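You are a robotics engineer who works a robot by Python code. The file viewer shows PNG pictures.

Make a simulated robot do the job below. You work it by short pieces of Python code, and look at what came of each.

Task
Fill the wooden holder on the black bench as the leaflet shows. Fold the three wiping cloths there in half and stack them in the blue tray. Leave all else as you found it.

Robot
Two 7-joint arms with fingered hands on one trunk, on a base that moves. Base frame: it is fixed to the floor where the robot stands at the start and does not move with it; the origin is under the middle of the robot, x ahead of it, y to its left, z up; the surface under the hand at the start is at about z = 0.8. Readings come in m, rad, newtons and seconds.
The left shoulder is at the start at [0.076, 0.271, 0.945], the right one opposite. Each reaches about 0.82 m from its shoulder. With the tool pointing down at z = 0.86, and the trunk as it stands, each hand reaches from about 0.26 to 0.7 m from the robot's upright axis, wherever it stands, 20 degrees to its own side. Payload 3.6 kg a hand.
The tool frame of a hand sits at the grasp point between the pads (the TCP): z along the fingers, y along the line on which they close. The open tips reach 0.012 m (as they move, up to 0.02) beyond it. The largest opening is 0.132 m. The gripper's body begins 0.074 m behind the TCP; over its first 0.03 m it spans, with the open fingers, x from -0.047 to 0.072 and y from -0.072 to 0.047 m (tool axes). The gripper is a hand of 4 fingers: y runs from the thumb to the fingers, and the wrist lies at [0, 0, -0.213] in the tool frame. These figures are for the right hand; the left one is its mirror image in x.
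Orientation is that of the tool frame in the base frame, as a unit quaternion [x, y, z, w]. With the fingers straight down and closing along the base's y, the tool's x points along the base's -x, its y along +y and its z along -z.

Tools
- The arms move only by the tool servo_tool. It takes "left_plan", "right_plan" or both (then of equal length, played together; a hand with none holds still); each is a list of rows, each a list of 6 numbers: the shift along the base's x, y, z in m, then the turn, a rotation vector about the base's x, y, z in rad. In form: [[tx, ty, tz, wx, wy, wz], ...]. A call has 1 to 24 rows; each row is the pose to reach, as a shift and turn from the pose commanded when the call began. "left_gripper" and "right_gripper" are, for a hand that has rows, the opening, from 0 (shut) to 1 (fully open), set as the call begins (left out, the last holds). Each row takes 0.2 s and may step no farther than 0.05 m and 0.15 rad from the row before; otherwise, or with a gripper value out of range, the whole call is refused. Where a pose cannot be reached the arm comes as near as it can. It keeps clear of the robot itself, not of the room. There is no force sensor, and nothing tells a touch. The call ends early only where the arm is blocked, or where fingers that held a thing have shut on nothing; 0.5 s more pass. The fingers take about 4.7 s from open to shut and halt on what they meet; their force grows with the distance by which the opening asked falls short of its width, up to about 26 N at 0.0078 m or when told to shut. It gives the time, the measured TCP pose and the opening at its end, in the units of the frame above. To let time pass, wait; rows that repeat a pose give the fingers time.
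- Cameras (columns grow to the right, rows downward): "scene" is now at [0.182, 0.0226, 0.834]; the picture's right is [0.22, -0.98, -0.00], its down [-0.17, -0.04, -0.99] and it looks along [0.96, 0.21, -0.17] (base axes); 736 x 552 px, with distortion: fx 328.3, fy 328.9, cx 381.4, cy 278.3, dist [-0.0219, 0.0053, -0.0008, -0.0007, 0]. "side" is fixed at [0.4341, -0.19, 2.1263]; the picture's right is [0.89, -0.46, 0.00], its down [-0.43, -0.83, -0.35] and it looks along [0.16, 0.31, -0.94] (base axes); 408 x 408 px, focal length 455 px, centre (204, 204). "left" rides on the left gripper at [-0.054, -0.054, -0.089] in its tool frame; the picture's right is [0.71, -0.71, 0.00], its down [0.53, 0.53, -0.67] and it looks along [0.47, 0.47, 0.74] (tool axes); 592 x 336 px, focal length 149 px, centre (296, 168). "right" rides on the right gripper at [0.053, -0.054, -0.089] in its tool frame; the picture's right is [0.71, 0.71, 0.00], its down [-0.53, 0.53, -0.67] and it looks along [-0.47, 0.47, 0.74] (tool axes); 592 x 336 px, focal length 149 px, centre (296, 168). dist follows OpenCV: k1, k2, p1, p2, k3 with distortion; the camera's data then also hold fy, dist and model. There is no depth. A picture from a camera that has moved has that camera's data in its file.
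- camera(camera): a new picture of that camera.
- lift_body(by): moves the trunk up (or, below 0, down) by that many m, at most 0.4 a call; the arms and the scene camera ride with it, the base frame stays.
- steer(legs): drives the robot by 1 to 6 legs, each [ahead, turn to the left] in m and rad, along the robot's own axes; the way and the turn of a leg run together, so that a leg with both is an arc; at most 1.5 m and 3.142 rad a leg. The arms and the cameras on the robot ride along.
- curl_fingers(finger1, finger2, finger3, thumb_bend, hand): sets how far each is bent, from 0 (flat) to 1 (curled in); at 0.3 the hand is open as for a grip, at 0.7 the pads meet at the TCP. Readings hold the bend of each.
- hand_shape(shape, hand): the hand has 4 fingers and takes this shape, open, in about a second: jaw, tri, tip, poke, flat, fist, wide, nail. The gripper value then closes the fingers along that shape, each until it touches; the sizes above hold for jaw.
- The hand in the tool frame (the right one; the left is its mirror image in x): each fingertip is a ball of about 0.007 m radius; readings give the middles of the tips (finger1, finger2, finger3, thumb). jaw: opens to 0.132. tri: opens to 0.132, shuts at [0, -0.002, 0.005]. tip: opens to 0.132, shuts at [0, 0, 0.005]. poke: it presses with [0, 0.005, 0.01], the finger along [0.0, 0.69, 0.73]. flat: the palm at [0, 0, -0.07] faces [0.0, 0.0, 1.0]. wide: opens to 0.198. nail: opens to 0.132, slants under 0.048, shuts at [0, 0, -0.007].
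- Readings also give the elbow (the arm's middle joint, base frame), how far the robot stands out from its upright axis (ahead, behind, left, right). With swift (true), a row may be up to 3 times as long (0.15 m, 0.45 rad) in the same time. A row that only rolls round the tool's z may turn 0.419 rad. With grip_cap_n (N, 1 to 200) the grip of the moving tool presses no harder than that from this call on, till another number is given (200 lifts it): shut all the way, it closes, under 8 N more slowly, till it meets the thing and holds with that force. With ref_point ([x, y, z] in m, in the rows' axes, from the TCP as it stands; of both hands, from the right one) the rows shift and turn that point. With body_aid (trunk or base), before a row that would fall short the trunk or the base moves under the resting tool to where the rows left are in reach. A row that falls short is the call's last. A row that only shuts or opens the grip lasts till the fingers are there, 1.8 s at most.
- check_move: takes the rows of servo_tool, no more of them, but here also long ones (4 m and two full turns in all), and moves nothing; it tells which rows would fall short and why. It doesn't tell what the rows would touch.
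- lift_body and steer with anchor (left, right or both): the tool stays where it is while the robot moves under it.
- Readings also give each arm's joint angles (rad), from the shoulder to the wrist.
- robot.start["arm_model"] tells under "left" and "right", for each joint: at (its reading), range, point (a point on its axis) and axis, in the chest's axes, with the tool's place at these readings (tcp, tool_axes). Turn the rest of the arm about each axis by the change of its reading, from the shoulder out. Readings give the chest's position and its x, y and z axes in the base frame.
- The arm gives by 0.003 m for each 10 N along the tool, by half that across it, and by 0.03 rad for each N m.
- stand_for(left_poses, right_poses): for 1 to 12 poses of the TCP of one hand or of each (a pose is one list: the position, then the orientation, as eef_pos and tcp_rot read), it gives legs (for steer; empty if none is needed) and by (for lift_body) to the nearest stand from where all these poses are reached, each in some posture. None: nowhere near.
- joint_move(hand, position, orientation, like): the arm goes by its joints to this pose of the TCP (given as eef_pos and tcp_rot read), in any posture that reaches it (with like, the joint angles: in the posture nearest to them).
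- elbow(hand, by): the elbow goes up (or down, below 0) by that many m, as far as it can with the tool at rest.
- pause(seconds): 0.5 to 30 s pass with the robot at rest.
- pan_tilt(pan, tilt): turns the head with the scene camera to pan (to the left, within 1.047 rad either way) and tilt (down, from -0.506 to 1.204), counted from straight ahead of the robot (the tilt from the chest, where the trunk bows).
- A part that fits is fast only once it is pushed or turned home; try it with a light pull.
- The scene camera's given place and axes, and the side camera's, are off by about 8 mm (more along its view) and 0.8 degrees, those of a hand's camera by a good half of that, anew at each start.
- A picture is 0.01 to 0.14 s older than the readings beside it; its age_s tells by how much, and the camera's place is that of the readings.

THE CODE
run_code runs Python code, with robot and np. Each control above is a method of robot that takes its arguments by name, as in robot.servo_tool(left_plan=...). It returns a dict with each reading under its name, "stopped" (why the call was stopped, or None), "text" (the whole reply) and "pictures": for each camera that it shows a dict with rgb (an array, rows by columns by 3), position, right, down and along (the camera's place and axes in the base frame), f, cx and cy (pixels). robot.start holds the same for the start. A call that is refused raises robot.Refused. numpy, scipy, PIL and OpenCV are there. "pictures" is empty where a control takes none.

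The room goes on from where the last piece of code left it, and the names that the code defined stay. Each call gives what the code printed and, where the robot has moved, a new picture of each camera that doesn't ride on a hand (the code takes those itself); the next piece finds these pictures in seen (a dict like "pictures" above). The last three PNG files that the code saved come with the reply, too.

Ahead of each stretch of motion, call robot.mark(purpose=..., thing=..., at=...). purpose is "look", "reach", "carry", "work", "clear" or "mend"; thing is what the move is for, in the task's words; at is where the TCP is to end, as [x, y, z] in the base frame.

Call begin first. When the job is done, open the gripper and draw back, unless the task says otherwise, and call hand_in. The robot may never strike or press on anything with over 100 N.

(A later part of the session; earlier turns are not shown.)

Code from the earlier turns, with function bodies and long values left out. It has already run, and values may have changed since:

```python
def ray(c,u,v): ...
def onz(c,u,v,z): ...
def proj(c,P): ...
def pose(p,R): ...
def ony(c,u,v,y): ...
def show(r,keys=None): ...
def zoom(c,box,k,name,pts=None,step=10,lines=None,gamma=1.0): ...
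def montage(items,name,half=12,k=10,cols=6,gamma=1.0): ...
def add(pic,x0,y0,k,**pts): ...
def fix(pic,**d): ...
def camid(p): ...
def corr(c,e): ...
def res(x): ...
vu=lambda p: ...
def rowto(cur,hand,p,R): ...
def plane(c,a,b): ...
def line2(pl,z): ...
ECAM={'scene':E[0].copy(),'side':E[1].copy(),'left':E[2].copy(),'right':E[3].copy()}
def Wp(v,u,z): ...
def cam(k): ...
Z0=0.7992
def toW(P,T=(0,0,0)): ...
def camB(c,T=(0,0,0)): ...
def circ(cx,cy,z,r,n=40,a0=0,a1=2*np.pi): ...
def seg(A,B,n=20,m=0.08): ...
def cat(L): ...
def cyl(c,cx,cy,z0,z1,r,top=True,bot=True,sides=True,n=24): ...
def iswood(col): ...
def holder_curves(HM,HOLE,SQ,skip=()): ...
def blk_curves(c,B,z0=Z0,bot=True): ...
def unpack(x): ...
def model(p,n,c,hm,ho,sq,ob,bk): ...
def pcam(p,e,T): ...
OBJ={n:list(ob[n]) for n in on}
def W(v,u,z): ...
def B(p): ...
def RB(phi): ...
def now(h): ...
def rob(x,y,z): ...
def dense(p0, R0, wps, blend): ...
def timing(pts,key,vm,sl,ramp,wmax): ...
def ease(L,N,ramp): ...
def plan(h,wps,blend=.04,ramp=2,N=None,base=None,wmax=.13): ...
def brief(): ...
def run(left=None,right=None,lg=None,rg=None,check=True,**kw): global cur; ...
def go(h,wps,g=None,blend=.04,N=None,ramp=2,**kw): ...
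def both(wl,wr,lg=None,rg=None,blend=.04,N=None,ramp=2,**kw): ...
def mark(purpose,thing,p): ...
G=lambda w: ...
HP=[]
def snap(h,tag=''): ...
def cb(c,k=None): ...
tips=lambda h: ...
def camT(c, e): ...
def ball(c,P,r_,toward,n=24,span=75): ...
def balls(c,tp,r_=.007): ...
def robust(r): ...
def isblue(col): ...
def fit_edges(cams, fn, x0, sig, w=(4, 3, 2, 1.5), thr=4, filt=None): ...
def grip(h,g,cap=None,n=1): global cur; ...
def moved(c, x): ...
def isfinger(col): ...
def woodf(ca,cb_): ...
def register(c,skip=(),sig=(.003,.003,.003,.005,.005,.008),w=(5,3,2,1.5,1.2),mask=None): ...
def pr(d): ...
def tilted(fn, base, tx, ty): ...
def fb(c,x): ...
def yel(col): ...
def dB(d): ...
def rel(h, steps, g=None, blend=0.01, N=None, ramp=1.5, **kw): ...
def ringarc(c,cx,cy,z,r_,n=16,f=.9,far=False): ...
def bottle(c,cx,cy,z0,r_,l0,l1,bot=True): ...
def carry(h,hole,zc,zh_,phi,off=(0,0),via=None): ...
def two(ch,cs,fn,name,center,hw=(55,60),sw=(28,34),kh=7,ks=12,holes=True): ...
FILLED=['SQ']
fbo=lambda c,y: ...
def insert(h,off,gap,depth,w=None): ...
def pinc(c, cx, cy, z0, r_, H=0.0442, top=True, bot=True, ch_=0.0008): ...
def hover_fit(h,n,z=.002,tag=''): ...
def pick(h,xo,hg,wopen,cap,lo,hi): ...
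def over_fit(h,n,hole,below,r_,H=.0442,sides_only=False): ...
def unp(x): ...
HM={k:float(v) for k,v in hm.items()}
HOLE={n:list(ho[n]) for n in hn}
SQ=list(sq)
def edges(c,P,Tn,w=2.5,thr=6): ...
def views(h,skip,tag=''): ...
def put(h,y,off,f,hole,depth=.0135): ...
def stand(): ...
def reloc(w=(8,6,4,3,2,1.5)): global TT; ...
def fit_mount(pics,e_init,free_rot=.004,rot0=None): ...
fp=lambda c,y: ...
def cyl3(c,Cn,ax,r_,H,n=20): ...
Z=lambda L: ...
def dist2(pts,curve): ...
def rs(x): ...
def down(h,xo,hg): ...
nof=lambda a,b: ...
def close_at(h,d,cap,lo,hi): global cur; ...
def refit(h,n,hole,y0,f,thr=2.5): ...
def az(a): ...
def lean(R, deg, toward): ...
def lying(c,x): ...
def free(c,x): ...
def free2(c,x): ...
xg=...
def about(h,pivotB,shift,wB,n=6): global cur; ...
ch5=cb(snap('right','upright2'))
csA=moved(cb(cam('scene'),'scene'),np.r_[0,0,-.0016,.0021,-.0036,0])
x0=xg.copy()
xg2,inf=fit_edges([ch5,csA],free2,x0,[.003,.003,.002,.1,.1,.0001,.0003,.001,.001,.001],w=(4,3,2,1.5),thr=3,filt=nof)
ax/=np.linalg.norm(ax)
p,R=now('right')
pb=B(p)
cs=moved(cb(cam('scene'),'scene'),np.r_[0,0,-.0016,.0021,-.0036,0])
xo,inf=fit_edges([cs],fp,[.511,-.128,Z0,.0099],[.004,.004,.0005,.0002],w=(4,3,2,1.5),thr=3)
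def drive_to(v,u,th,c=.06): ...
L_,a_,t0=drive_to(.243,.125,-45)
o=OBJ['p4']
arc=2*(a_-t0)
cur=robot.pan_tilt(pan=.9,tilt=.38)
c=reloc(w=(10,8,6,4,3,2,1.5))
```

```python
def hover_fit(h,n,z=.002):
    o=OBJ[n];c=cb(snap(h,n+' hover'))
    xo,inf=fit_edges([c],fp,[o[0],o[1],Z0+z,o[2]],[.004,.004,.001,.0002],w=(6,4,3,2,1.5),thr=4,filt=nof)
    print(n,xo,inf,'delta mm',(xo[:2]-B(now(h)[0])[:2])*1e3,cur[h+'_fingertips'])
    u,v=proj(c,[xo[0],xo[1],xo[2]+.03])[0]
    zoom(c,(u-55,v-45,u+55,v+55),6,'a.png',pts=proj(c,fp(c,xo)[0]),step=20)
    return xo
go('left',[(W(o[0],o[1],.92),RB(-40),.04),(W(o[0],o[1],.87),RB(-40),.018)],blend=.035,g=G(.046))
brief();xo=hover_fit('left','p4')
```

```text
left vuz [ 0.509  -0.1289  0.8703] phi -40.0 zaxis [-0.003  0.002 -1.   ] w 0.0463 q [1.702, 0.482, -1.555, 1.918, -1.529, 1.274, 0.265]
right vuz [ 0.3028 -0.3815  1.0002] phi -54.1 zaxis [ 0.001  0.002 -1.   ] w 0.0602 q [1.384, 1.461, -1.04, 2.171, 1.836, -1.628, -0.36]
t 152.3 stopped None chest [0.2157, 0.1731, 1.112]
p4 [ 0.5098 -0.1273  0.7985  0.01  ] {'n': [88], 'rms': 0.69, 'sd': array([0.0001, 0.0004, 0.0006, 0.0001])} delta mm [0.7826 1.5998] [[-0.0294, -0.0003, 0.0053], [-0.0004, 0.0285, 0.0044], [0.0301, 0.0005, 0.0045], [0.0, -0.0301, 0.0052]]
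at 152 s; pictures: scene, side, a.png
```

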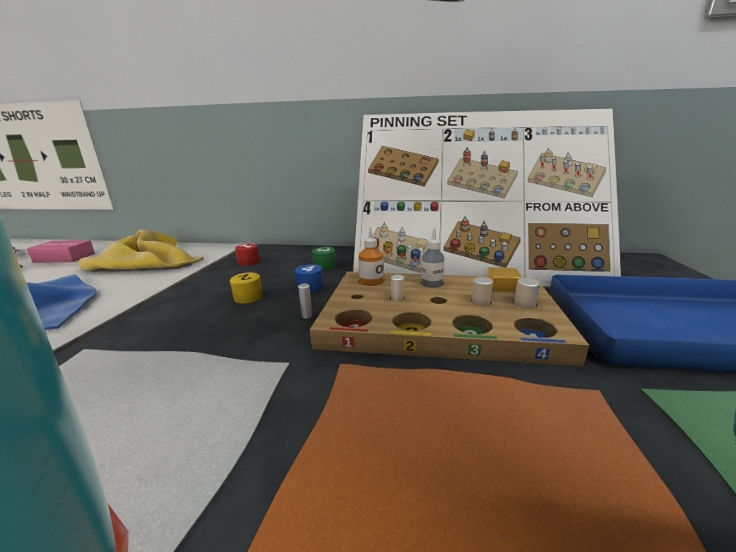

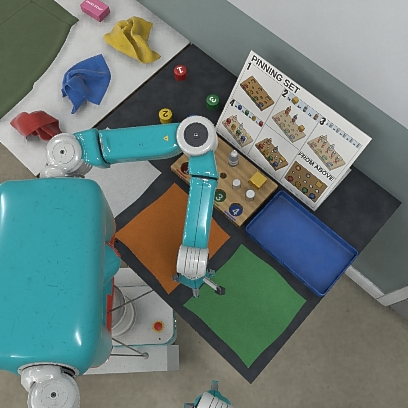

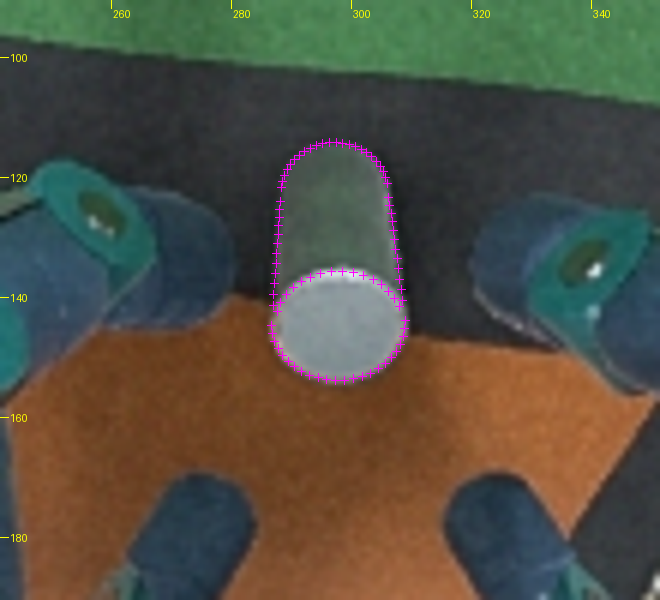

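```python
def pick(h,xo,hg,cap,lo,hi):
    down(h,xo,hg);t=np.array(cur[h+'_fingertips']);rr=np.linalg.norm(t[:,:2],axis=1);p=B(now(h)[0])
    print('down',p,rr,t[:,2]);assert np.ptp(rr)<.004 and abs(p[2]-(xo[2]+hg+.005))<.003
    grip(h,0,cap=cap);print('grip',cur[h+'_width'],cur[h+'_fingertips'],cur['stopped'])
    assert lo<cur[h+'_width']<hi
    return p[2]-xo[2]
below=pick('left',xo,.036,10,.013,.021)
mark('carry','middle steel pin to the third pin hole',W(*HOLE['H3'][:2],.853))
carry('left','H3',.902,HM['zh']+below+.003+.007,-38,off=(.001,.001));brief()
y,off,f,ch,cs=over_fit('left','p4','H3',below,.0099,H=.046)
```

```text
down [ 0.51   -0.1275  0.8392] [0.0294 0.0285 0.0301 0.0301] [0.0053 0.0044 0.0045 0.0052]
grip 0.0167 [[-0.0141, -0.0004, 0.0052], [0.0002, 0.0125, 0.0056], [0.0144, 0.0001, 0.0056], [-0.0006, -0.0153, 0.0053]] None
left vuz [0.8117 0.0344 0.8747] phi -38.2 zaxis [ 0.004 -0.    -1.   ] w 0.0166 q [1.496, 1.344, -1.613, 1.906, -1.477, 1.227, -0.62]
right vuz [ 0.3026 -0.3814  1.0002] phi -54.1 zaxis [ 0.001  0.002 -1.   ] w 0.0602 q [1.384, 1.461, -1.04, 2.171, 1.836, -1.627, -0.36]
t 159.2 stopped None chest [0.2157, 0.1731, 1.1124]
reg mm [-1.2 -0.4 -2. ] deg [-0.18  0.01 -0.  ] 122 0.63
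reg mm [ 0.   0.2 -1.4] deg [ 0.07 -0.19 -0.01] 243 0.74
[ 0.8099  0.0348  0.8335 -0.0203 -0.0197  0.0097  0.0463] {'n': [43, 47], 'rms': 0.74, 'sd': array([0.0001, 0.0001, 0.0001, 0.0039, 0.0058, 0.0001, 0.0002])} off mm [ 1.3194 -1.6377] gap 0.009430709924422187 tilt deg [-1.1627 -1.1285]
at 159 s; pictures: scene, side, a.png
```

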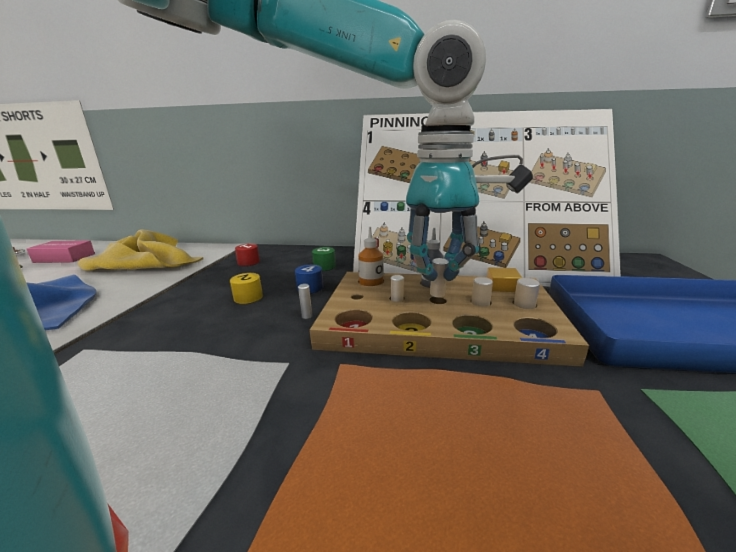

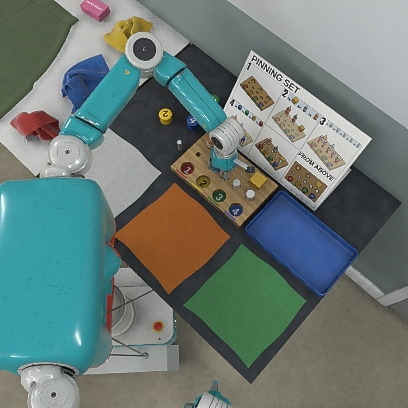

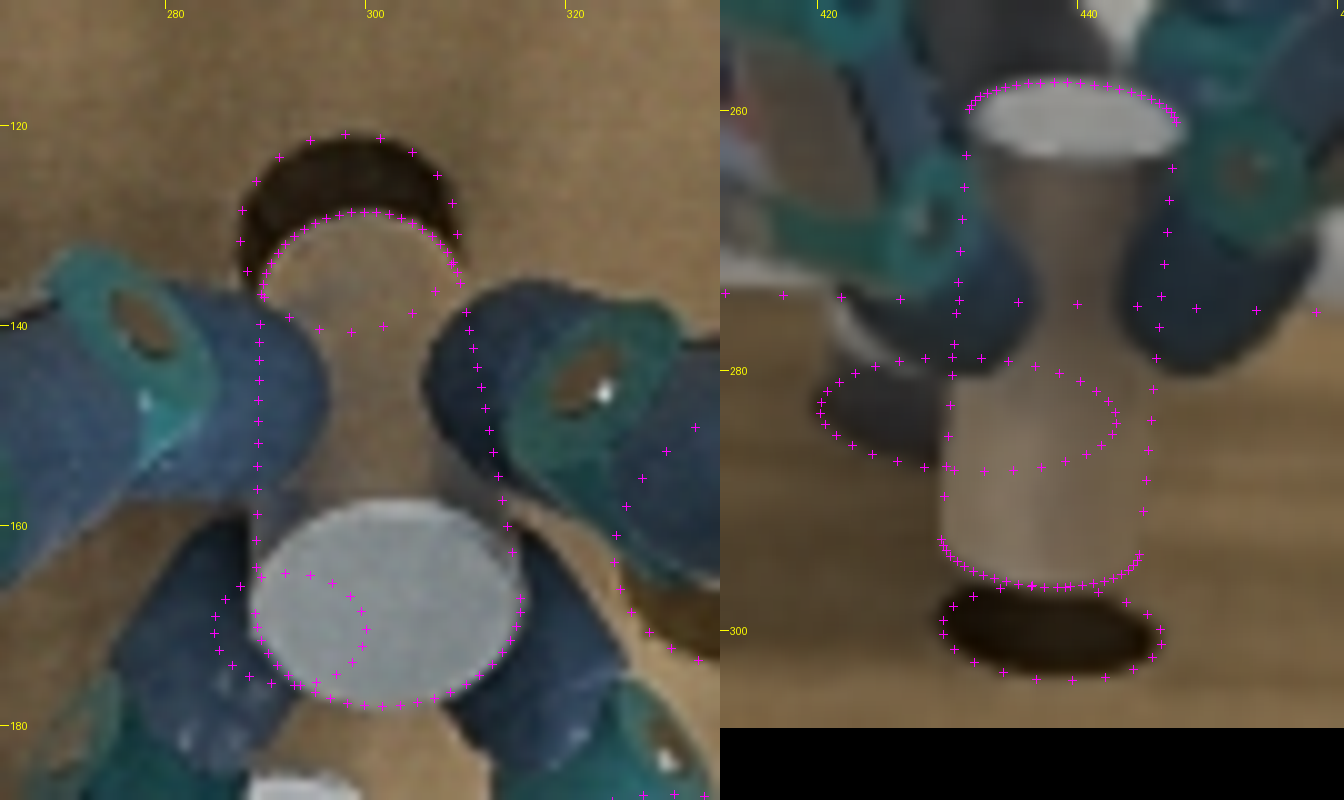

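```python
put('left',y,off,f,'H3')
```

```text
in [0.8134 0.033  0.8508] 0.0168 [[-0.0141, -0.0004, 0.0052], [-0.0002, 0.0117, 0.0051], [0.0144, 0.0001, 0.0056], [-0.0006, -0.0153, 0.0053]] None
reg mm [-0.6 -0.3 -2. ] deg [-0.19  0.25  0.02] 101 0.81
reg mm [-0.   0.2 -1.2] deg [ 0.07 -0.17 -0.01] 225 0.73
at 161 s; pictures: scene, side, a.png
```

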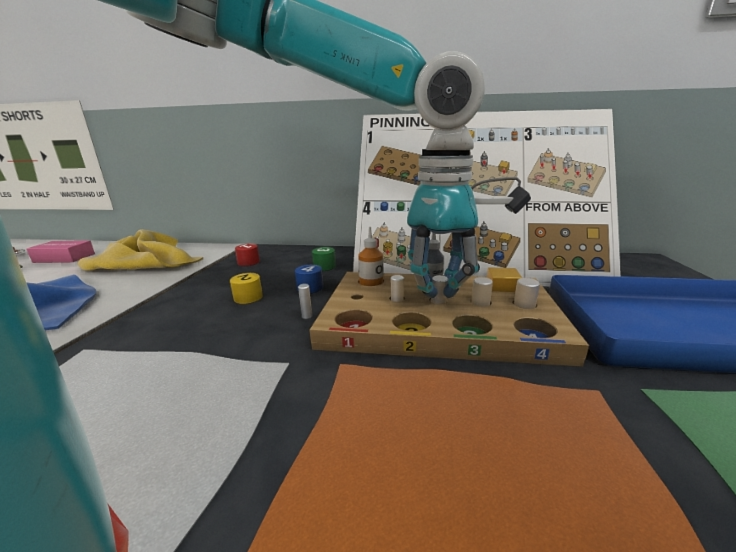

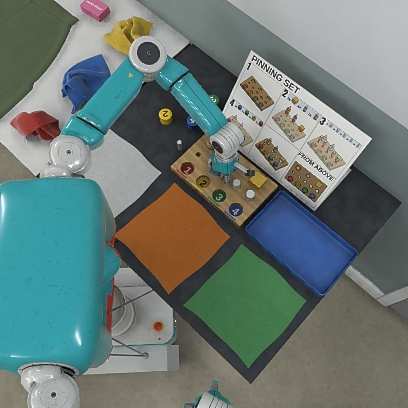

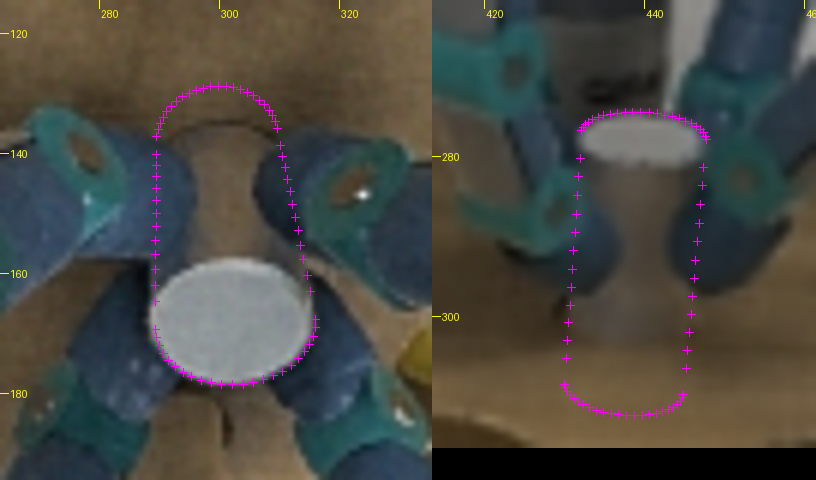

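```python
p=B(now('left')[0])
mark('clear','middle steel pin',W(p[0],p[1],.92))
grip('left',G(.032));FILLED.append('H3')
o=OBJ['p2'];o[2]=.0068
mark('reach','thinnest steel pin',W(o[0],o[1],.84))
go('left',[(W(p[0],p[1],.92),RB(-38),.025),(W(o[0],o[1],.92),RB(-50),.04),(W(o[0],o[1],.87),RB(-50),.018)],blend=.03,g=G(.04))
brief();xo=hover_fit('left','p2',z=.001)
```

```text
left vuz [0.7959 0.2091 0.8696] phi -49.8 zaxis [-0.009 -0.003 -1.   ] w 0.0401 q [1.318, 1.888, -1.628, 2.234, -1.524, 1.11, -1.07]
right vuz [ 0.3024 -0.3812  1.0003] phi -54.1 zaxis [ 0.001  0.002 -1.   ] w 0.0602 q [1.384, 1.461, -1.04, 2.171, 1.836, -1.627, -0.36]
t 165.1 stopped None chest [0.2154, 0.1733, 1.1124]
p2 [0.7969 0.2104 0.7977 0.007 ] {'n': [87], 'rms': 0.71, 'sd': array([0.0001, 0.0004, 0.0007, 0.0001])} delta mm [0.997 1.298] [[-0.0262, 0.0005, 0.005], [-0.0001, 0.0264, 0.0055], [0.0262, 0.0001, 0.005], [0.0, -0.0274, 0.0059]]
at 165 s; pictures: scene, side, a.png
```

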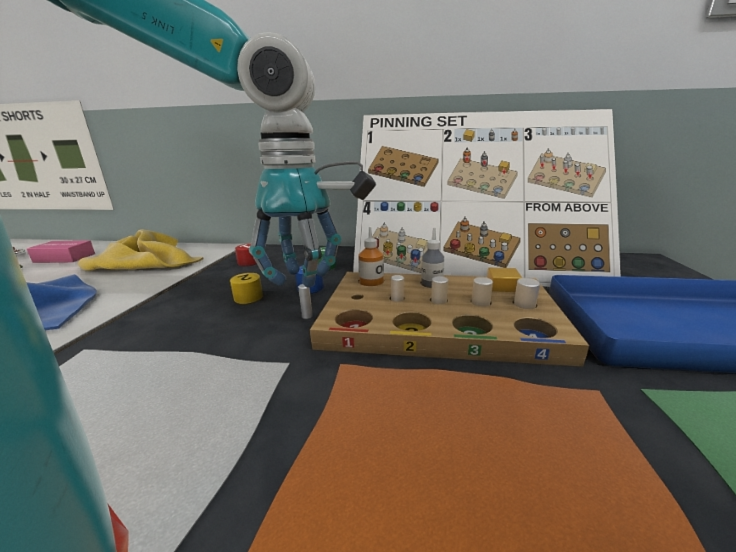

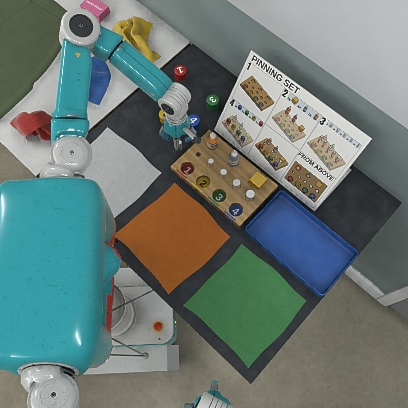

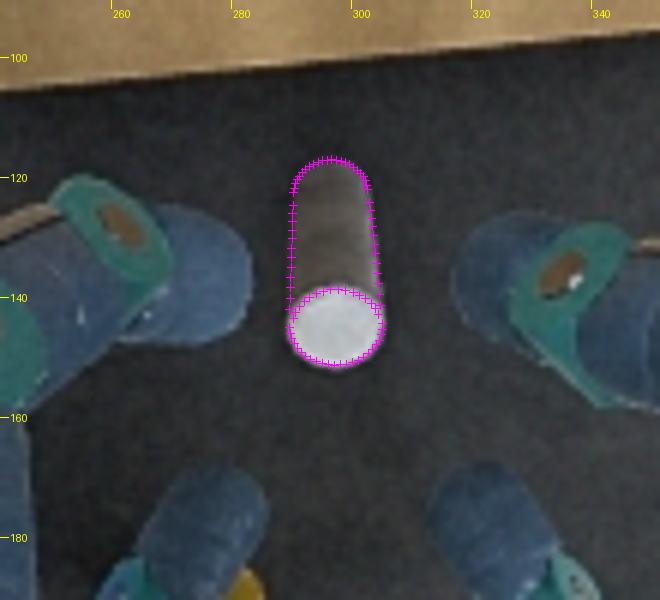

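```python
c1=cb(HP[-1]);x1=xo.copy();x1[1]-=.001;x1[2]=.7995
down('left',x1,.036)
c2=cb(snap('left','p2 low'))
x2,inf=fit_edges([c1,c2],fp,xo,[.003,.003,.003,.0002],w=(3,2,1.5),thr=4,filt=nof)
p=B(now('left')[0]);print(x2,inf,p,'delta',(x2[:2]-p[:2])*1e3,cur['left_fingertips'])
cs=register(cb(cam('scene'),'scene'),skip=('e1',*FILLED),w=(3,2,1.5,1.2))
two(c2,cs,None,'a.png',x2[:3]+[0,0,.03],hw=(45,40),sw=(36,36),kh=7,ks=9,holes=False)
```

```text
[0.7968 0.2105 0.7979 0.007 ] {'n': [87, 88], 'rms': 0.83, 'sd': array([0.    , 0.0002, 0.0003, 0.    ])} [0.7968 0.2087 0.8406] delta [-0.0149  1.8236] [[-0.0262, 0.0005, 0.005], [-0.0001, 0.0264, 0.0055], [0.0262, 0.0001, 0.005], [0.0, -0.0274, 0.0059]]
at 167 s; pictures: scene, side, a.png
```

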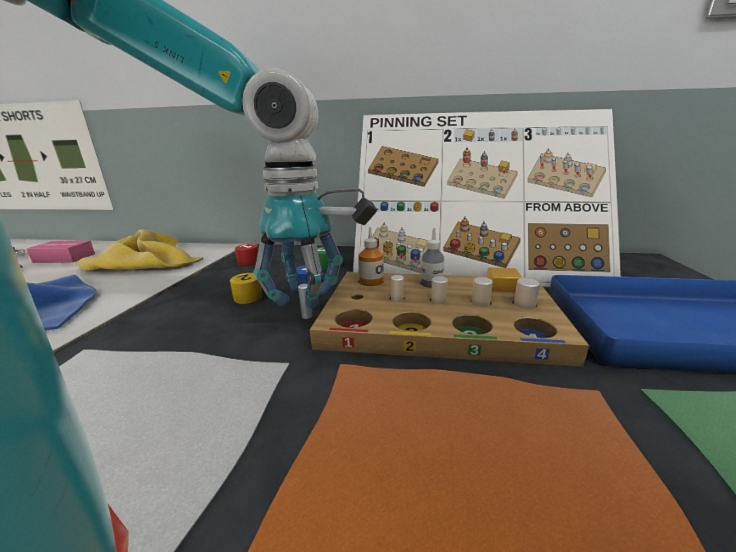

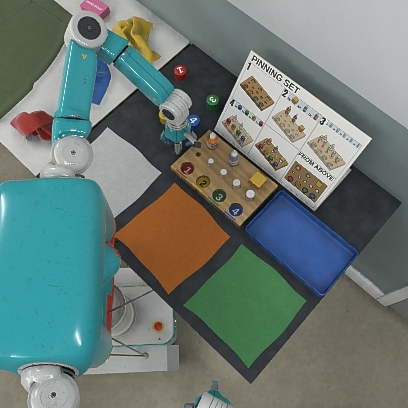

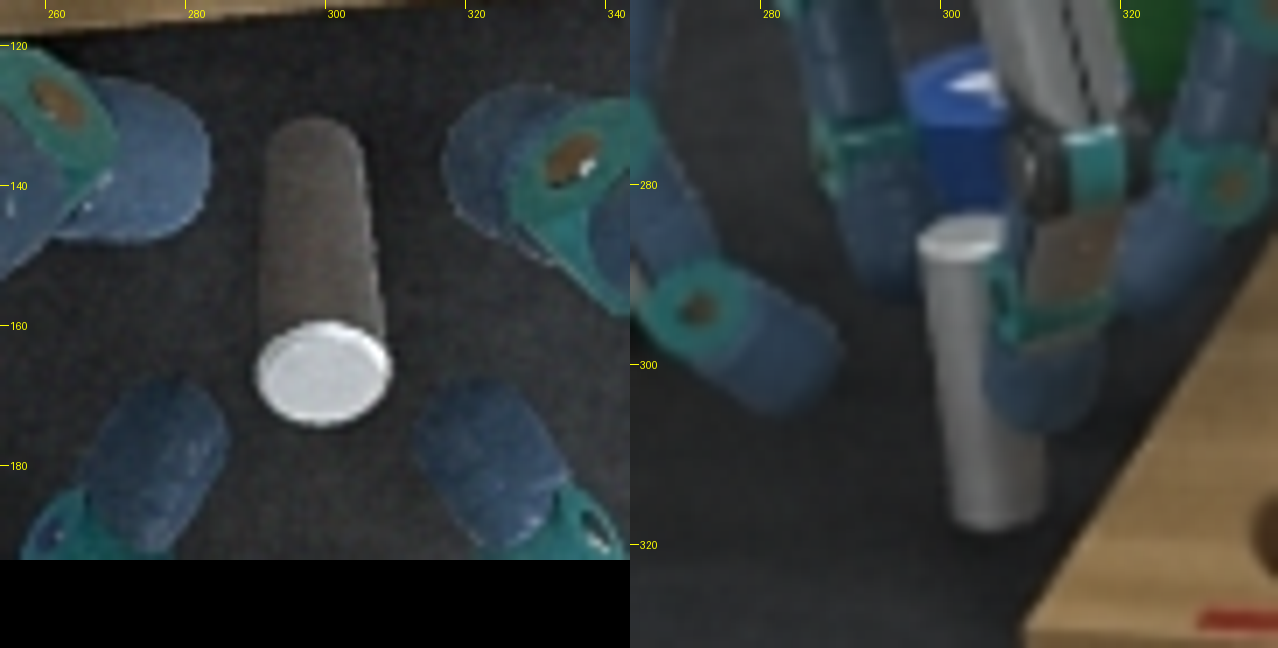

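```python
close_at('left',(.0007,.0012),8,.006,.0145)
below=B(now('left')[0])[2]-.799
mark('carry','thinnest steel pin to the first pin hole',W(*HOLE['H1'][:2],.853))
carry('left','H1',.885,HM['zh']+below+.002+.007,-55,off=(.001,0));brief()
y,off,f,ch,cs=over_fit('left','p2','H1',below,.0068,H=.046)
```

```text
t 167.5 [0.7971 0.2098 0.8413] 0.0219 [[-0.0176, 0.0004, 0.0062], [0.0004, 0.0179, 0.0048], [0.0184, 0.0003, 0.0049], [-0.0002, -0.0187, 0.0046]] None
t 168.4 0.0101 [[-0.0121, 0.0003, 0.0062], [-0.0002, 0.0103, 0.005], [0.0106, 0.0002, 0.0056], [0.0001, -0.0116, 0.0055]]
left vuz [0.8125 0.1408 0.8749] phi -54.7 zaxis [ 0.  0. -1.] w 0.0101 q [1.438, 1.669, -1.655, 2.108, -1.501, 1.169, -1.047]
right vuz [ 0.3024 -0.3815  1.0002] phi -54.2 zaxis [ 0.001  0.002 -1.   ] w 0.0602 q [1.384, 1.461, -1.04, 2.171, 1.836, -1.627, -0.36]
t 170.2 stopped None chest [0.2156, 0.1732, 1.1126]
reg mm [-1.6 -1.1 -2.1] deg [ 0.09 -0.1   0.11] 89 0.72
reg mm [-0.   0.4 -1.2] deg [ 0.07 -0.18 -0.04] 223 0.78
[ 0.8109  0.1408  0.8332 -0.0058  0.0031  0.0067  0.0463] {'n': [38, 44], 'rms': 0.63, 'sd': array([0.0001, 0.0001, 0.0001, 0.0036, 0.0072, 0.0001, 0.0002])} off mm [0.2766 0.1128] gap 0.009072157343113951 tilt deg [-0.3297  0.1777]
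at 170 s; pictures: scene, side, a.png
```

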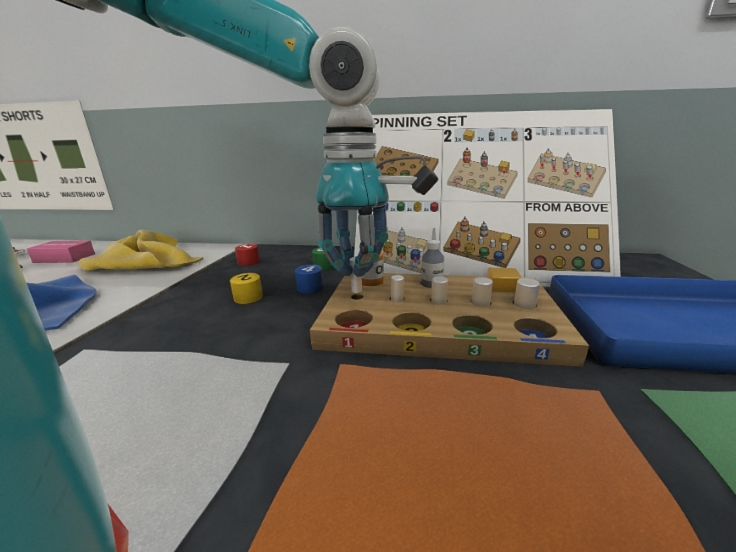

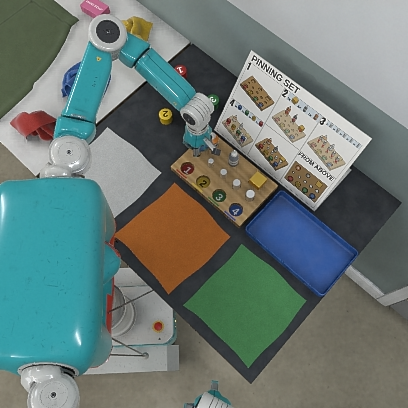

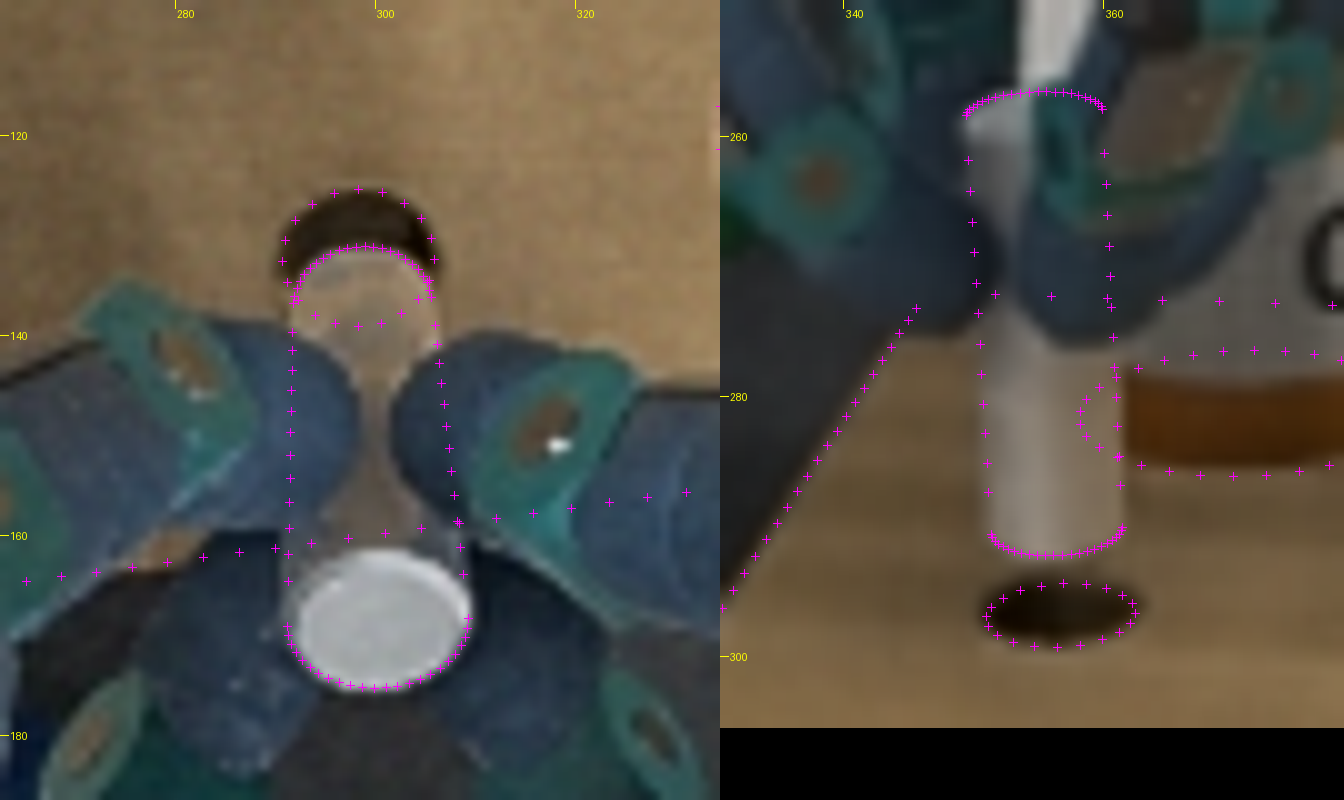

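```python
put('left',y,off,f,'H1')
```

```text
in [0.8128 0.1411 0.8519] 0.0101 [[-0.011, -0.0001, 0.0054], [-0.0002, 0.0103, 0.005], [0.0106, 0.0002, 0.0056], [0.0001, -0.0116, 0.0055]] None
reg mm [-1.5 -1.2 -2.3] deg [ 0.13 -0.02 -0.01] 58 0.86
reg mm [-0.5 -0.1 -1.9] deg [ 0.12 -0.3   0.02] 191 0.78
at 172 s; pictures: scene, side, a.png
```

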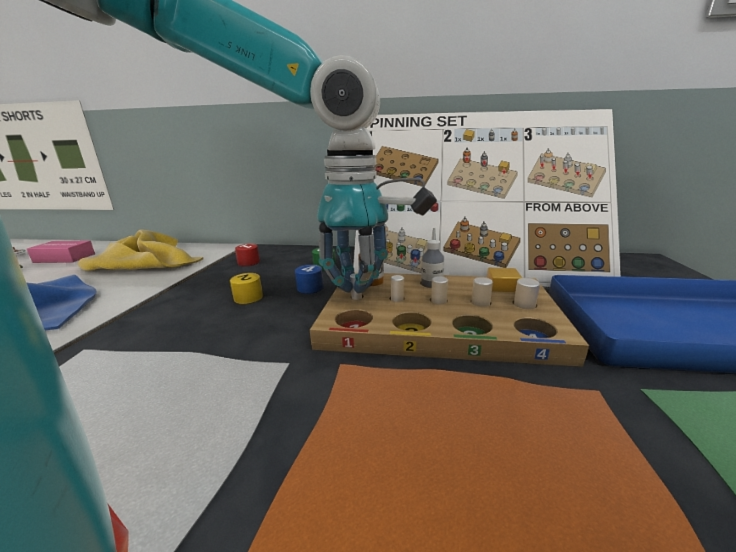

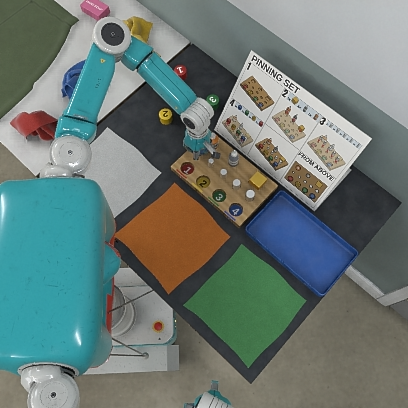

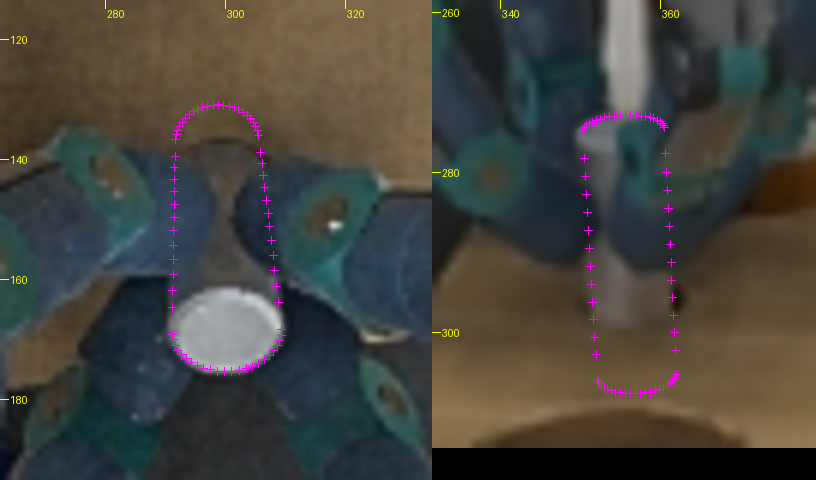

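```python
hb=[h for h in HP if h['tag']=='blk grip'][0];ct=camT(hb,ECAM['left'])
def onplane(c,u,v,k,val):
    o_,d_=ray(c,u,v);return o_+d_*(val-o_[k])/d_[k]
print('f DIP',onplane(ct,263,128.5,1,-.008),'PIP',onplane(ct,236.5,143.5,1,-.009),'th IP',onplane(ct,334,137.5,0,-.008),'MP',onplane(ct,375,141.5,0,-.009))
def fingerpts(rho,thumb):
    k=rho-.025
    J=np.array([[rho,0],[rho+.012,.010],[.056+.6*k,.034],[.036,.075]]) if thumb else np.array([[rho,0],[rho+.012,.009],[.047+.6*k,.036],[.036,.075]])
    return np.vstack([np.linspace(J[i],J[i+1],8) for i in range(3)])
def clearance(v,u,ztip,phi,rho,obst):
    best=1
    for da,th in((0,0),(90,0),(180,0),(-90,1)):
        P=fingerpts(rho,th);a=np.radians(phi+da);X_=v+P[:,0]*np.cos(a);Y_=u+P[:,0]*np.sin(a);Z_=ztip+P[:,1]
        for (a_,b_,r_,top) in obst:
            d=np.hypot(np.maximum(np.hypot(X_-a_,Y_-b_)-r_,0),np.maximum(Z_-top,0))-.0085;best=min(best,d.min())
    return best
obs_=[(*HOLE[k][:2],r_,.855) for k,r_ in dict(H1=.007,H2=.0085,H3=.01,H4=.0115,H5=.013).items()]
for k in('F4','F3','F2','F1'):
    print(k,[(ph,round(clearance(*HOLE[k][:2],.8355,ph,.033,obs_)*1e3,1)) for ph in range(-135,1,10)])
    obs_.append((*HOLE[k][:2],.021,.842))
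print([l for l in cur['text'].split('\n') if 'allow' in l])
o=OBJ['gr']
for ph in(-115,-125,-135):
    print(ph,robot.check_move(left_plan=plan('left',[(W(.85,.25,.92),RB(-90),.1),(W(o[0],o[1],.90),RB(ph),.1),(W(o[0],o[1],.829),RB(ph),.1)],wmax=.4).tolist())['text'].split('\n')[0])
```

```text
f DIP [-0.0386 -0.008  -0.0086] PIP [-0.0474 -0.009  -0.035 ] th IP [-0.008  -0.0341 -0.0134] MP [-0.009  -0.0492 -0.036 ]
F4 [(-135, np.float64(9.1)), (-125, np.float64(8.6)), (-115, np.float64(0.4)), (-105, np.float64(-6.6)), (-95, np.float64(-8.5)), (-85, np.float64(-7.3)), (-75, np.float64(-0.8)), (-65, np.float64(7.3)), (-55, np.float64(9.4)), (-45, np.float64(9.1)), (-35, np.float64(8.6)), (-25, np.float64(0.4)), (-15, np.float64(-6.6)), (-5, np.float64(-8.5))]
F3 [(-135, np.float64(5.9)), (-125, np.float64(1.1)), (-115, np.float64(-5.1)), (-105, np.float64(-6.6)), (-95, np.float64(-4.9)), (-85, np.float64(-4.8)), (-75, np.float64(-1.6)), (-65, np.float64(2.9)), (-55, np.float64(2.2)), (-45, np.float64(5.9)), (-35, np.float64(1.1)), (-25, np.float64(-5.1)), (-15, np.float64(-6.6)), (-5, np.float64(-4.2))]
F2 [(-135, np.float64(5.7)), (-125, np.float64(0.9)), (-115, np.float64(0.3)), (-105, np.float64(-2.1)), (-95, np.float64(-5.1)), (-85, np.float64(-5.1)), (-75, np.float64(-1.9)), (-65, np.float64(-2.0)), (-55, np.float64(2.8)), (-45, np.float64(5.7)), (-35, np.float64(0.9)), (-25, np.float64(0.3)), (-15, np.float64(-1.6)), (-5, np.float64(-4.3))]
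F1 [(-135, np.float64(9.6)), (-125, np.float64(8.9)), (-115, np.float64(3.6)), (-105, np.float64(-2.2)), (-95, np.float64(-5.2)), (-85, np.float64(-5.1)), (-75, np.float64(-3.1)), (-65, np.float64(3.4)), (-55, np.float64(11.1)), (-45, np.float64(9.6)), (-35, np.float64(8.9)), (-25, np.float64(3.8)), (-15, np.float64(-1.7)), (-5, np.float64(-4.4))]
["left joints allow a turn about the tool's z of: [1.92, -4.014]"]
-115 every row is in reach
-125 every row is in reach
-135 left hand would fall short: row 5, 6, 7 (row 5: joint 7 at its end (1 is at the shoulder); short by 0.008 m and 0.052 rad; another posture of the arm reaches the last pose; with body_aid the robot looks for a place from which the rows are in reach)
at 172 s; pictures: scene, side
```

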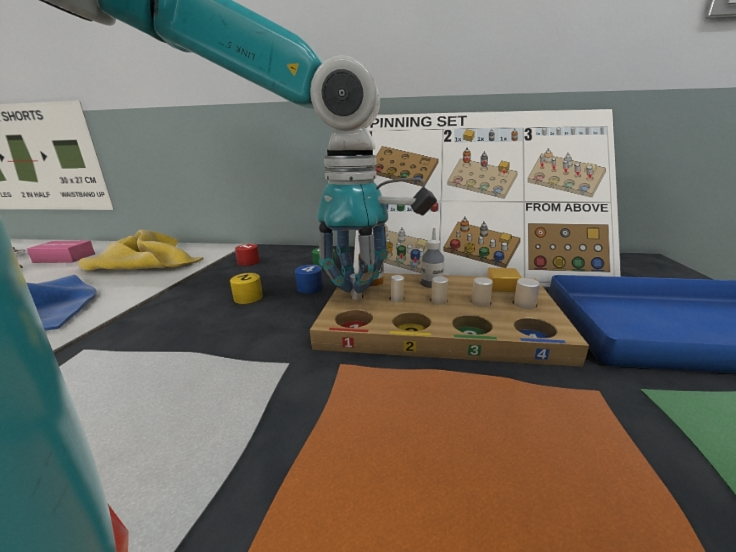

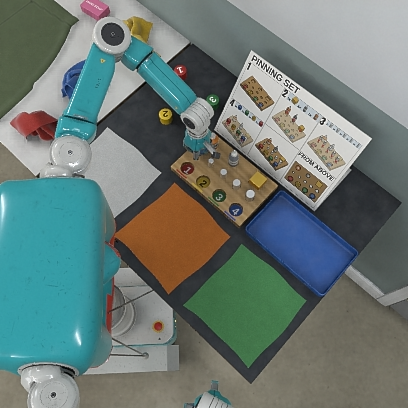

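```python
p=B(now('left')[0])
mark('clear','thinnest steel pin',W(p[0],p[1],.915))
grip('left',G(.024));FILLED.append('H1')
o=OBJ['blue']
mark('reach','blue puck 4',W(o[0],o[1],.83))
go('left',[(W(p[0],p[1],.915),RB(-55),.025),(W(.83,.225,.915),RB(-75),.035),(W(o[0],o[1],.90),RB(-90),.03),(W(o[0],o[1],.862),RB(-90),.016)],blend=.025,g=G(.062))
brief()
HPK=.0328
def puck(c,y,bot=True): return cat([cyl(c,y[0],y[1],y[2]+.0005,y[2]+HPK-.0005,y[3],bot=bot)])
def notf(a,b): return ~(isblue(a)&(a[:,2]<1.9*a[:,0]))&~(isblue(b)&(b[:,2]<1.9*b[:,0]))
def puck_hover(n):
    o=OBJ[n];c=cb(snap('left',n+' hover'))
    xo,inf=fit_edges([c],puck,[o[0]+.001,o[1]+.001,Z0+.001,.0207],[.004,.004,.001,.0002],w=(5,4,3,2,1.5),thr=3,filt=notf)
    print(n,xo,inf,'delta mm',(xo[:2]-B(now('left')[0])[:2])*1e3,cur['left_fingertips'])
    u,v=proj(c,[xo[0],xo[1],xo[2]+.03])[0]
    zoom(c,(u-70,v-50,u+70,v+60),5.5,'a.png',pts=proj(c,puck(c,xo)[0]),step=20)
    return xo
xo=puck_hover('blue')
```

```text
left vuz [0.8897 0.2364 0.8617] phi -90.3 zaxis [ 0.004 -0.002 -1.   ] w 0.0621 q [1.292, 1.822, -1.651, 1.868, -1.4, 1.096, -2.11]
right vuz [ 0.3025 -0.3814  1.0003] phi -54.2 zaxis [ 0.001  0.002 -1.   ] w 0.0602 q [1.384, 1.461, -1.04, 2.171, 1.836, -1.627, -0.36]
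t 176.2 stopped None chest [0.2156, 0.1732, 1.1126]
blue [0.8907 0.2372 0.8009 0.0208] {'n': [37], 'rms': 0.57, 'sd': array([0.0003, 0.0003, 0.0007, 0.0001])} delta mm [0.9447 0.7971] [[-0.038, 0.0003, 0.0047], [-0.0009, 0.0374, 0.0052], [0.0375, -0.0004, 0.006], [0.0003, -0.0385, 0.0044]]
at 176 s; pictures: scene, side, a.png
```

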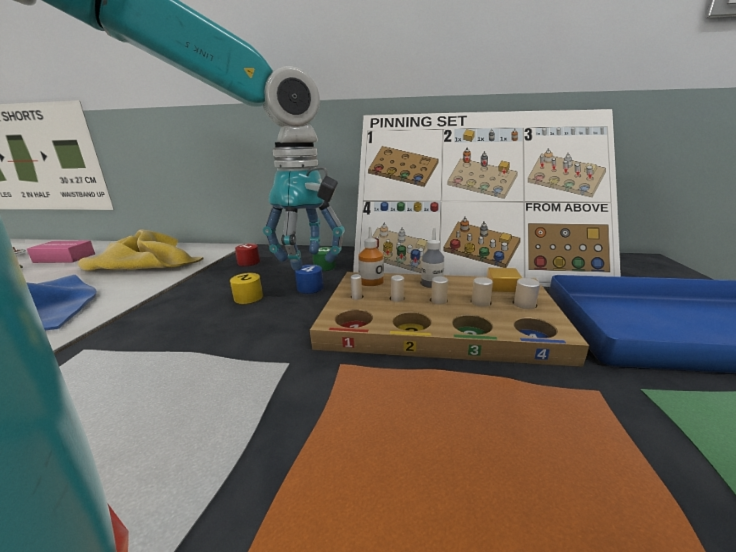

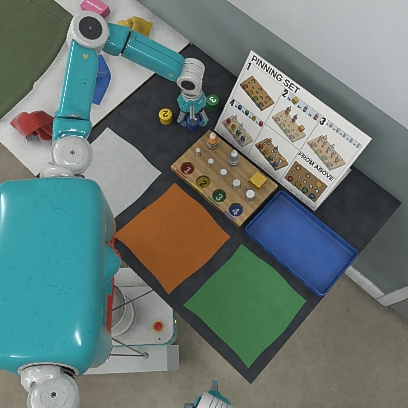

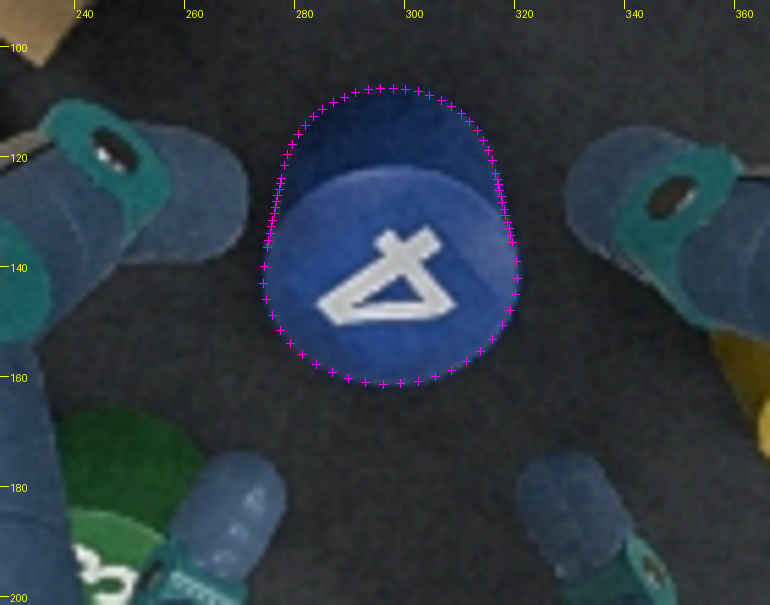

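```python
def puck_over(n,hole,below):
    ch,cs=views('left',tuple(FILLED),n+' over');p=B(now('left')[0])+ch['reg'][0][:3]
    f=lambda c,y:tilted(puck(c,[y[0],y[1],y[2],y[5]]),y[:3],y[3],y[4])
    y,inf=fit_edges([ch,cs],f,[p[0],p[1],p[2]-below,0,0,.0207],[.003,.003,.002,.012,.012,.0002],w=(3,2,1.5,1.2),thr=3,filt=notf)
    off=np.array(HOLE[hole][:2])-y[:2]
    print(y,inf,'off mm',off*1e3,'gap',y[2]-HM['zh'],'tilt deg',np.degrees(y[3:5]))
    two(ch,cs,lambda c:f(c,y),'a.png',y[:3]+[0,0,.012],hw=(42,44),sw=(34,30),kh=8,ks=10)
    return y,off,f
below=pick('left',xo,.0245,12,.033,.043)
mark('carry','blue puck 4 to pocket 4',W(*HOLE['F4'][:2],.842))
carry('left','F4',.897,HM['zh']+below+.003+.006,-45,off=(.001,.0005),via=[(.765,.21,.90,-70)]);brief()
y,off,f=puck_over('blue','F4',below)
```

```text
down [0.8902 0.2373 0.8306] [0.038  0.0374 0.0375 0.0385] [0.0047 0.0052 0.006  0.0044]
grip 0.0383 [[-0.0268, 0.0001, 0.005], [0.0002, 0.025, 0.0045], [0.0227, -0.0002, 0.0057], [0.0004, -0.0257, 0.0049]] None
STOPPED time_s: 180.6
left_eef_pos: [0.6821, 0.4746, 0.8997]
left_tcp_rot: [0.477, 0.879, 0.0, 0.001]
left_width: 0.0201
left_shape: jaw
left_bend: [0.66, 0.67, 0.68, 0.63]
left_fingertips: [[-0.0143, 0.0005, 0.0049], [0.0001, 0.0129, 0.0044], [0.011, -0.0003, 0.0046], [-0.0001, -0.0157, 0.005]]
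left_joint angles: [1.312, 1.951, -1.539, 2.218, -1.45, 1.183, -1.614]
left_elbow: [0.5021, 0.6771, 1.2191]
right_eef_pos: [0.41, -0.2601, 1.0005]
right_tcp_rot: [0.296, 0.955, 0.001, 0.0]
right_width: 0.0602
right_shape: jaw
right_bend: [0.52, 0.52, 0.52, 0.52]
right_fingertips: [[0.0376, 0.0001, 0.0045], [-0.0004, 0.0358, 0.0052], [-0.0372, -0.0001, 0.0049], [0.0001, -0.0369, 0.0052]]
right_joint angles: [1.384, 1.459, -1.04, 2.171, 1.836, -1.627, -0.36]
right_elbow: [0.158, -0.402, 1.1911]
left joints allow a turn about the tool's z of: [1.396, -4.538]
trunk travel left (down, up): [-0.39, 0.286]
robot x, y, heading: [0.2056, 0.178, -0.434]
stands out: [0.44, 0.26, 0.65, 0.61]
chest position: [0.2152, 0.1731, 1.1126]
chest axes: [[0.9059, -0.4213, -0.0428], [0.4217, 0.9067, 0.0002], [0.0387, -0.0182, 0.9991]]
head pan, tilt: [0.902, 0.379]
stopped in row 6 (left hand): the held thing left the tool; the commanded pose is now the measured one
left vuz [0.8058 0.2191 0.8997] phi -76.6 zaxis [ 0.001 -0.001 -1.   ] w 0.0201 q [1.312, 1.951, -1.539, 2.218, -1.45, 1.183, -1.614]
right vuz [ 0.3025 -0.3813  1.0005] phi -54.1 zaxis [ 0.001  0.002 -1.   ] w 0.0602 q [1.384, 1.459, -1.04, 2.171, 1.836, -1.627, -0.36]
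t 180.6 stopped stopped in row 6 (left hand): the held thing left the tool; the commanded pose is now the measured one chest [0.2152, 0.1731, 1.1126]
reg mm [-1.  -2.2 -1.2] deg [0.14 0.23 0.19] 55 0.42
reg mm [-0.2  0.3 -1.4] deg [ 0.07 -0.19 -0.01] 207 0.74
[ 0.8034  0.2164  0.8689  0.0011 -0.0071  0.0207] {'n': [23, 20], 'rms': 1.17, 'sd': array([0.0002, 0.0002, 0.0003, 0.0102, 0.0095, 0.0001])} off mm [ -50.7081 -287.0591] gap 0.0448270197234808 tilt deg [ 0.0602 -0.4044]
at 181 s; pictures: scene, side, a.png
```

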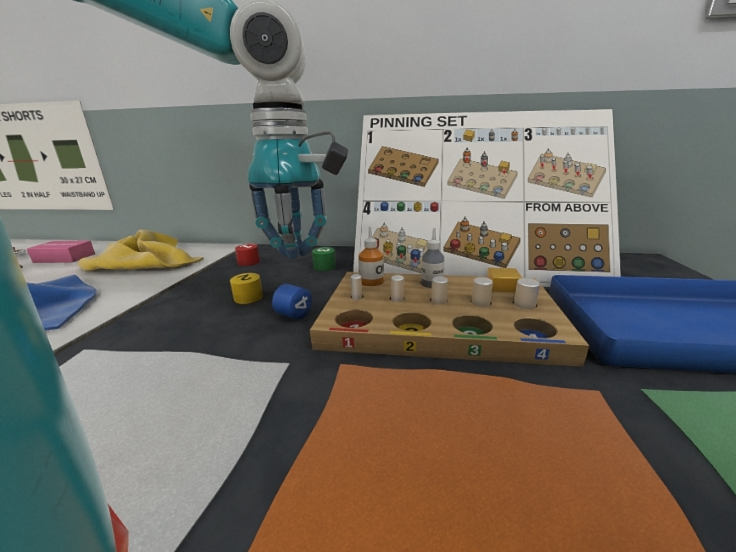

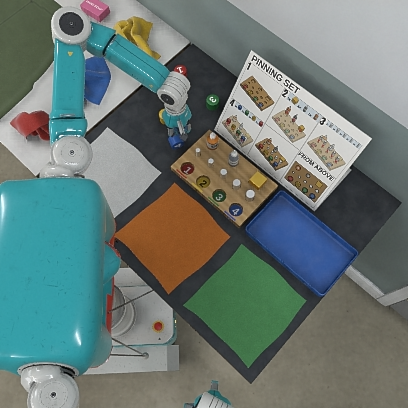

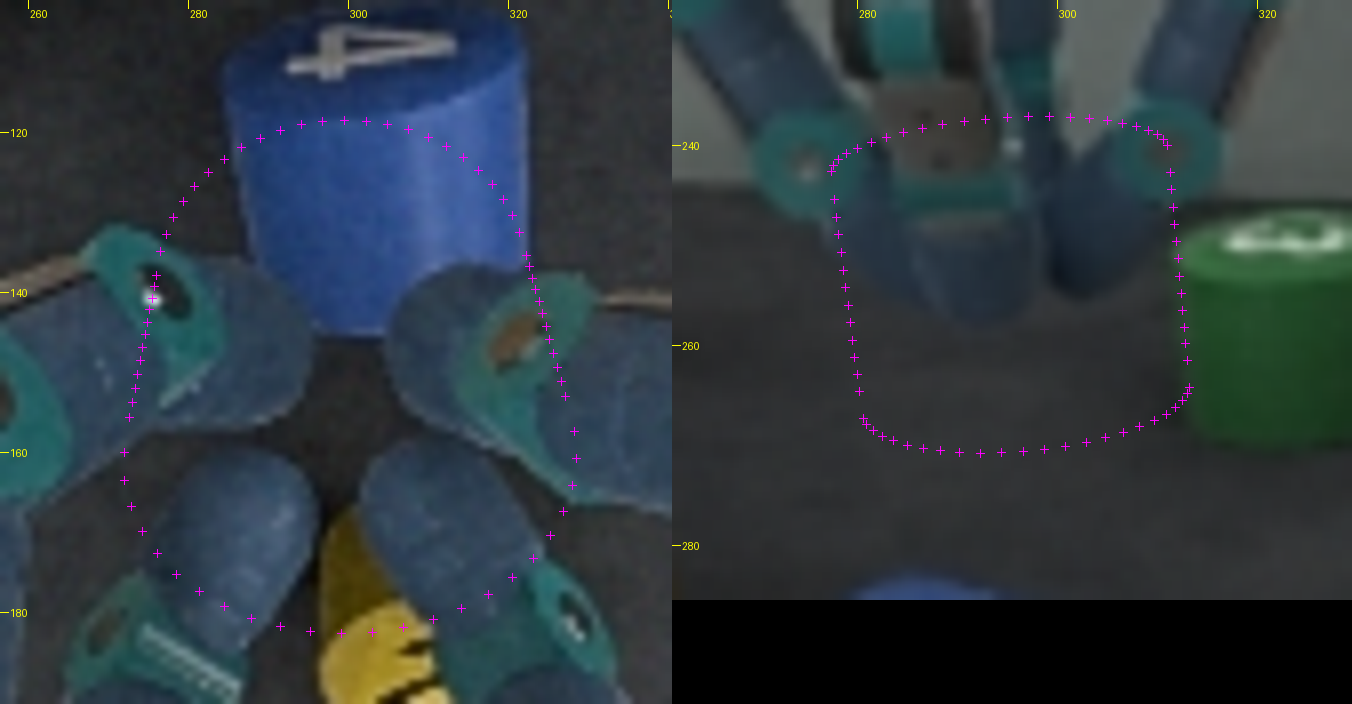

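```python
ch,cs=views('left',tuple(FILLED),'blue lying')
ch=cb(HP[-1])
a=onz(cs,302,303,Z0+.0208);print(a,onz(ch,303,110,Z0+.002+.0208))
def lyp(c,x):
    ax=np.array([np.cos(x[3]),np.sin(x[3]),0.]);m=cyl3(c,x[:3],ax,x[4],x[5],16)
    return cat([m['top'],m['bot'],(m['s1'][0][2:-2],m['s1'][1][2:-2]),(m['s2'][0][2:-2],m['s2'][1][2:-2])])
A0=np.radians(-118);x0=[a[0]-.0165*np.cos(A0),a[1]-.0165*np.sin(A0),Z0+.0208,A0,.0207,.032]
xs3,inf=fit_edges([cs],lyp,x0,[.005,.005,.0005,.2,.0001,.0005],w=(5,4,3,2,1.5),thr=2,filt=notf);print('scene',xs3,np.degrees(xs3[3]),inf)
xh6,inf=fit_edges([ch],lyp,xs3+[.0015,.001,.002,0,0,0],[.004,.004,.001,.1,.0001,.0005],w=(5,4,3,2,1.5),thr=2,filt=notf);print('hand',xh6,np.degrees(xh6[3]),inf)
zoom(ch,(220,50,380,200),5,'a.png',pts=proj(ch,lyp(ch,xh6)[0]),step=20);zoom(cs,(220,250,380,350),7,'b.png',pts=proj(cs,lyp(cs,xs3)[0]),step=20)
```

```text
reg mm [-1.  -2.2 -1.2] deg [0.13 0.21 0.24] 54 0.36
reg mm [-0.2  0.3 -1.3] deg [ 0.06 -0.18 -0.  ] 207 0.74
[0.7934 0.2116 0.82  ] [0.7957 0.2127 0.822 ]
scene [ 0.798   0.227   0.82   -1.9858  0.0207  0.032 ] -113.77805410604655 {'n': [41], 'rms': 0.61, 'sd': array([0.0009, 0.0005, 0.0004, 0.0088, 0.0001, 0.0004])}
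hand [ 0.8     0.2284  0.8223 -1.9972  0.0208  0.0318] -114.43124268152567 {'n': [40], 'rms': 0.59, 'sd': array([0.0002, 0.0003, 0.0007, 0.0062, 0.0001, 0.0003])}
at 181 s; pictures: a.png, b.png
```

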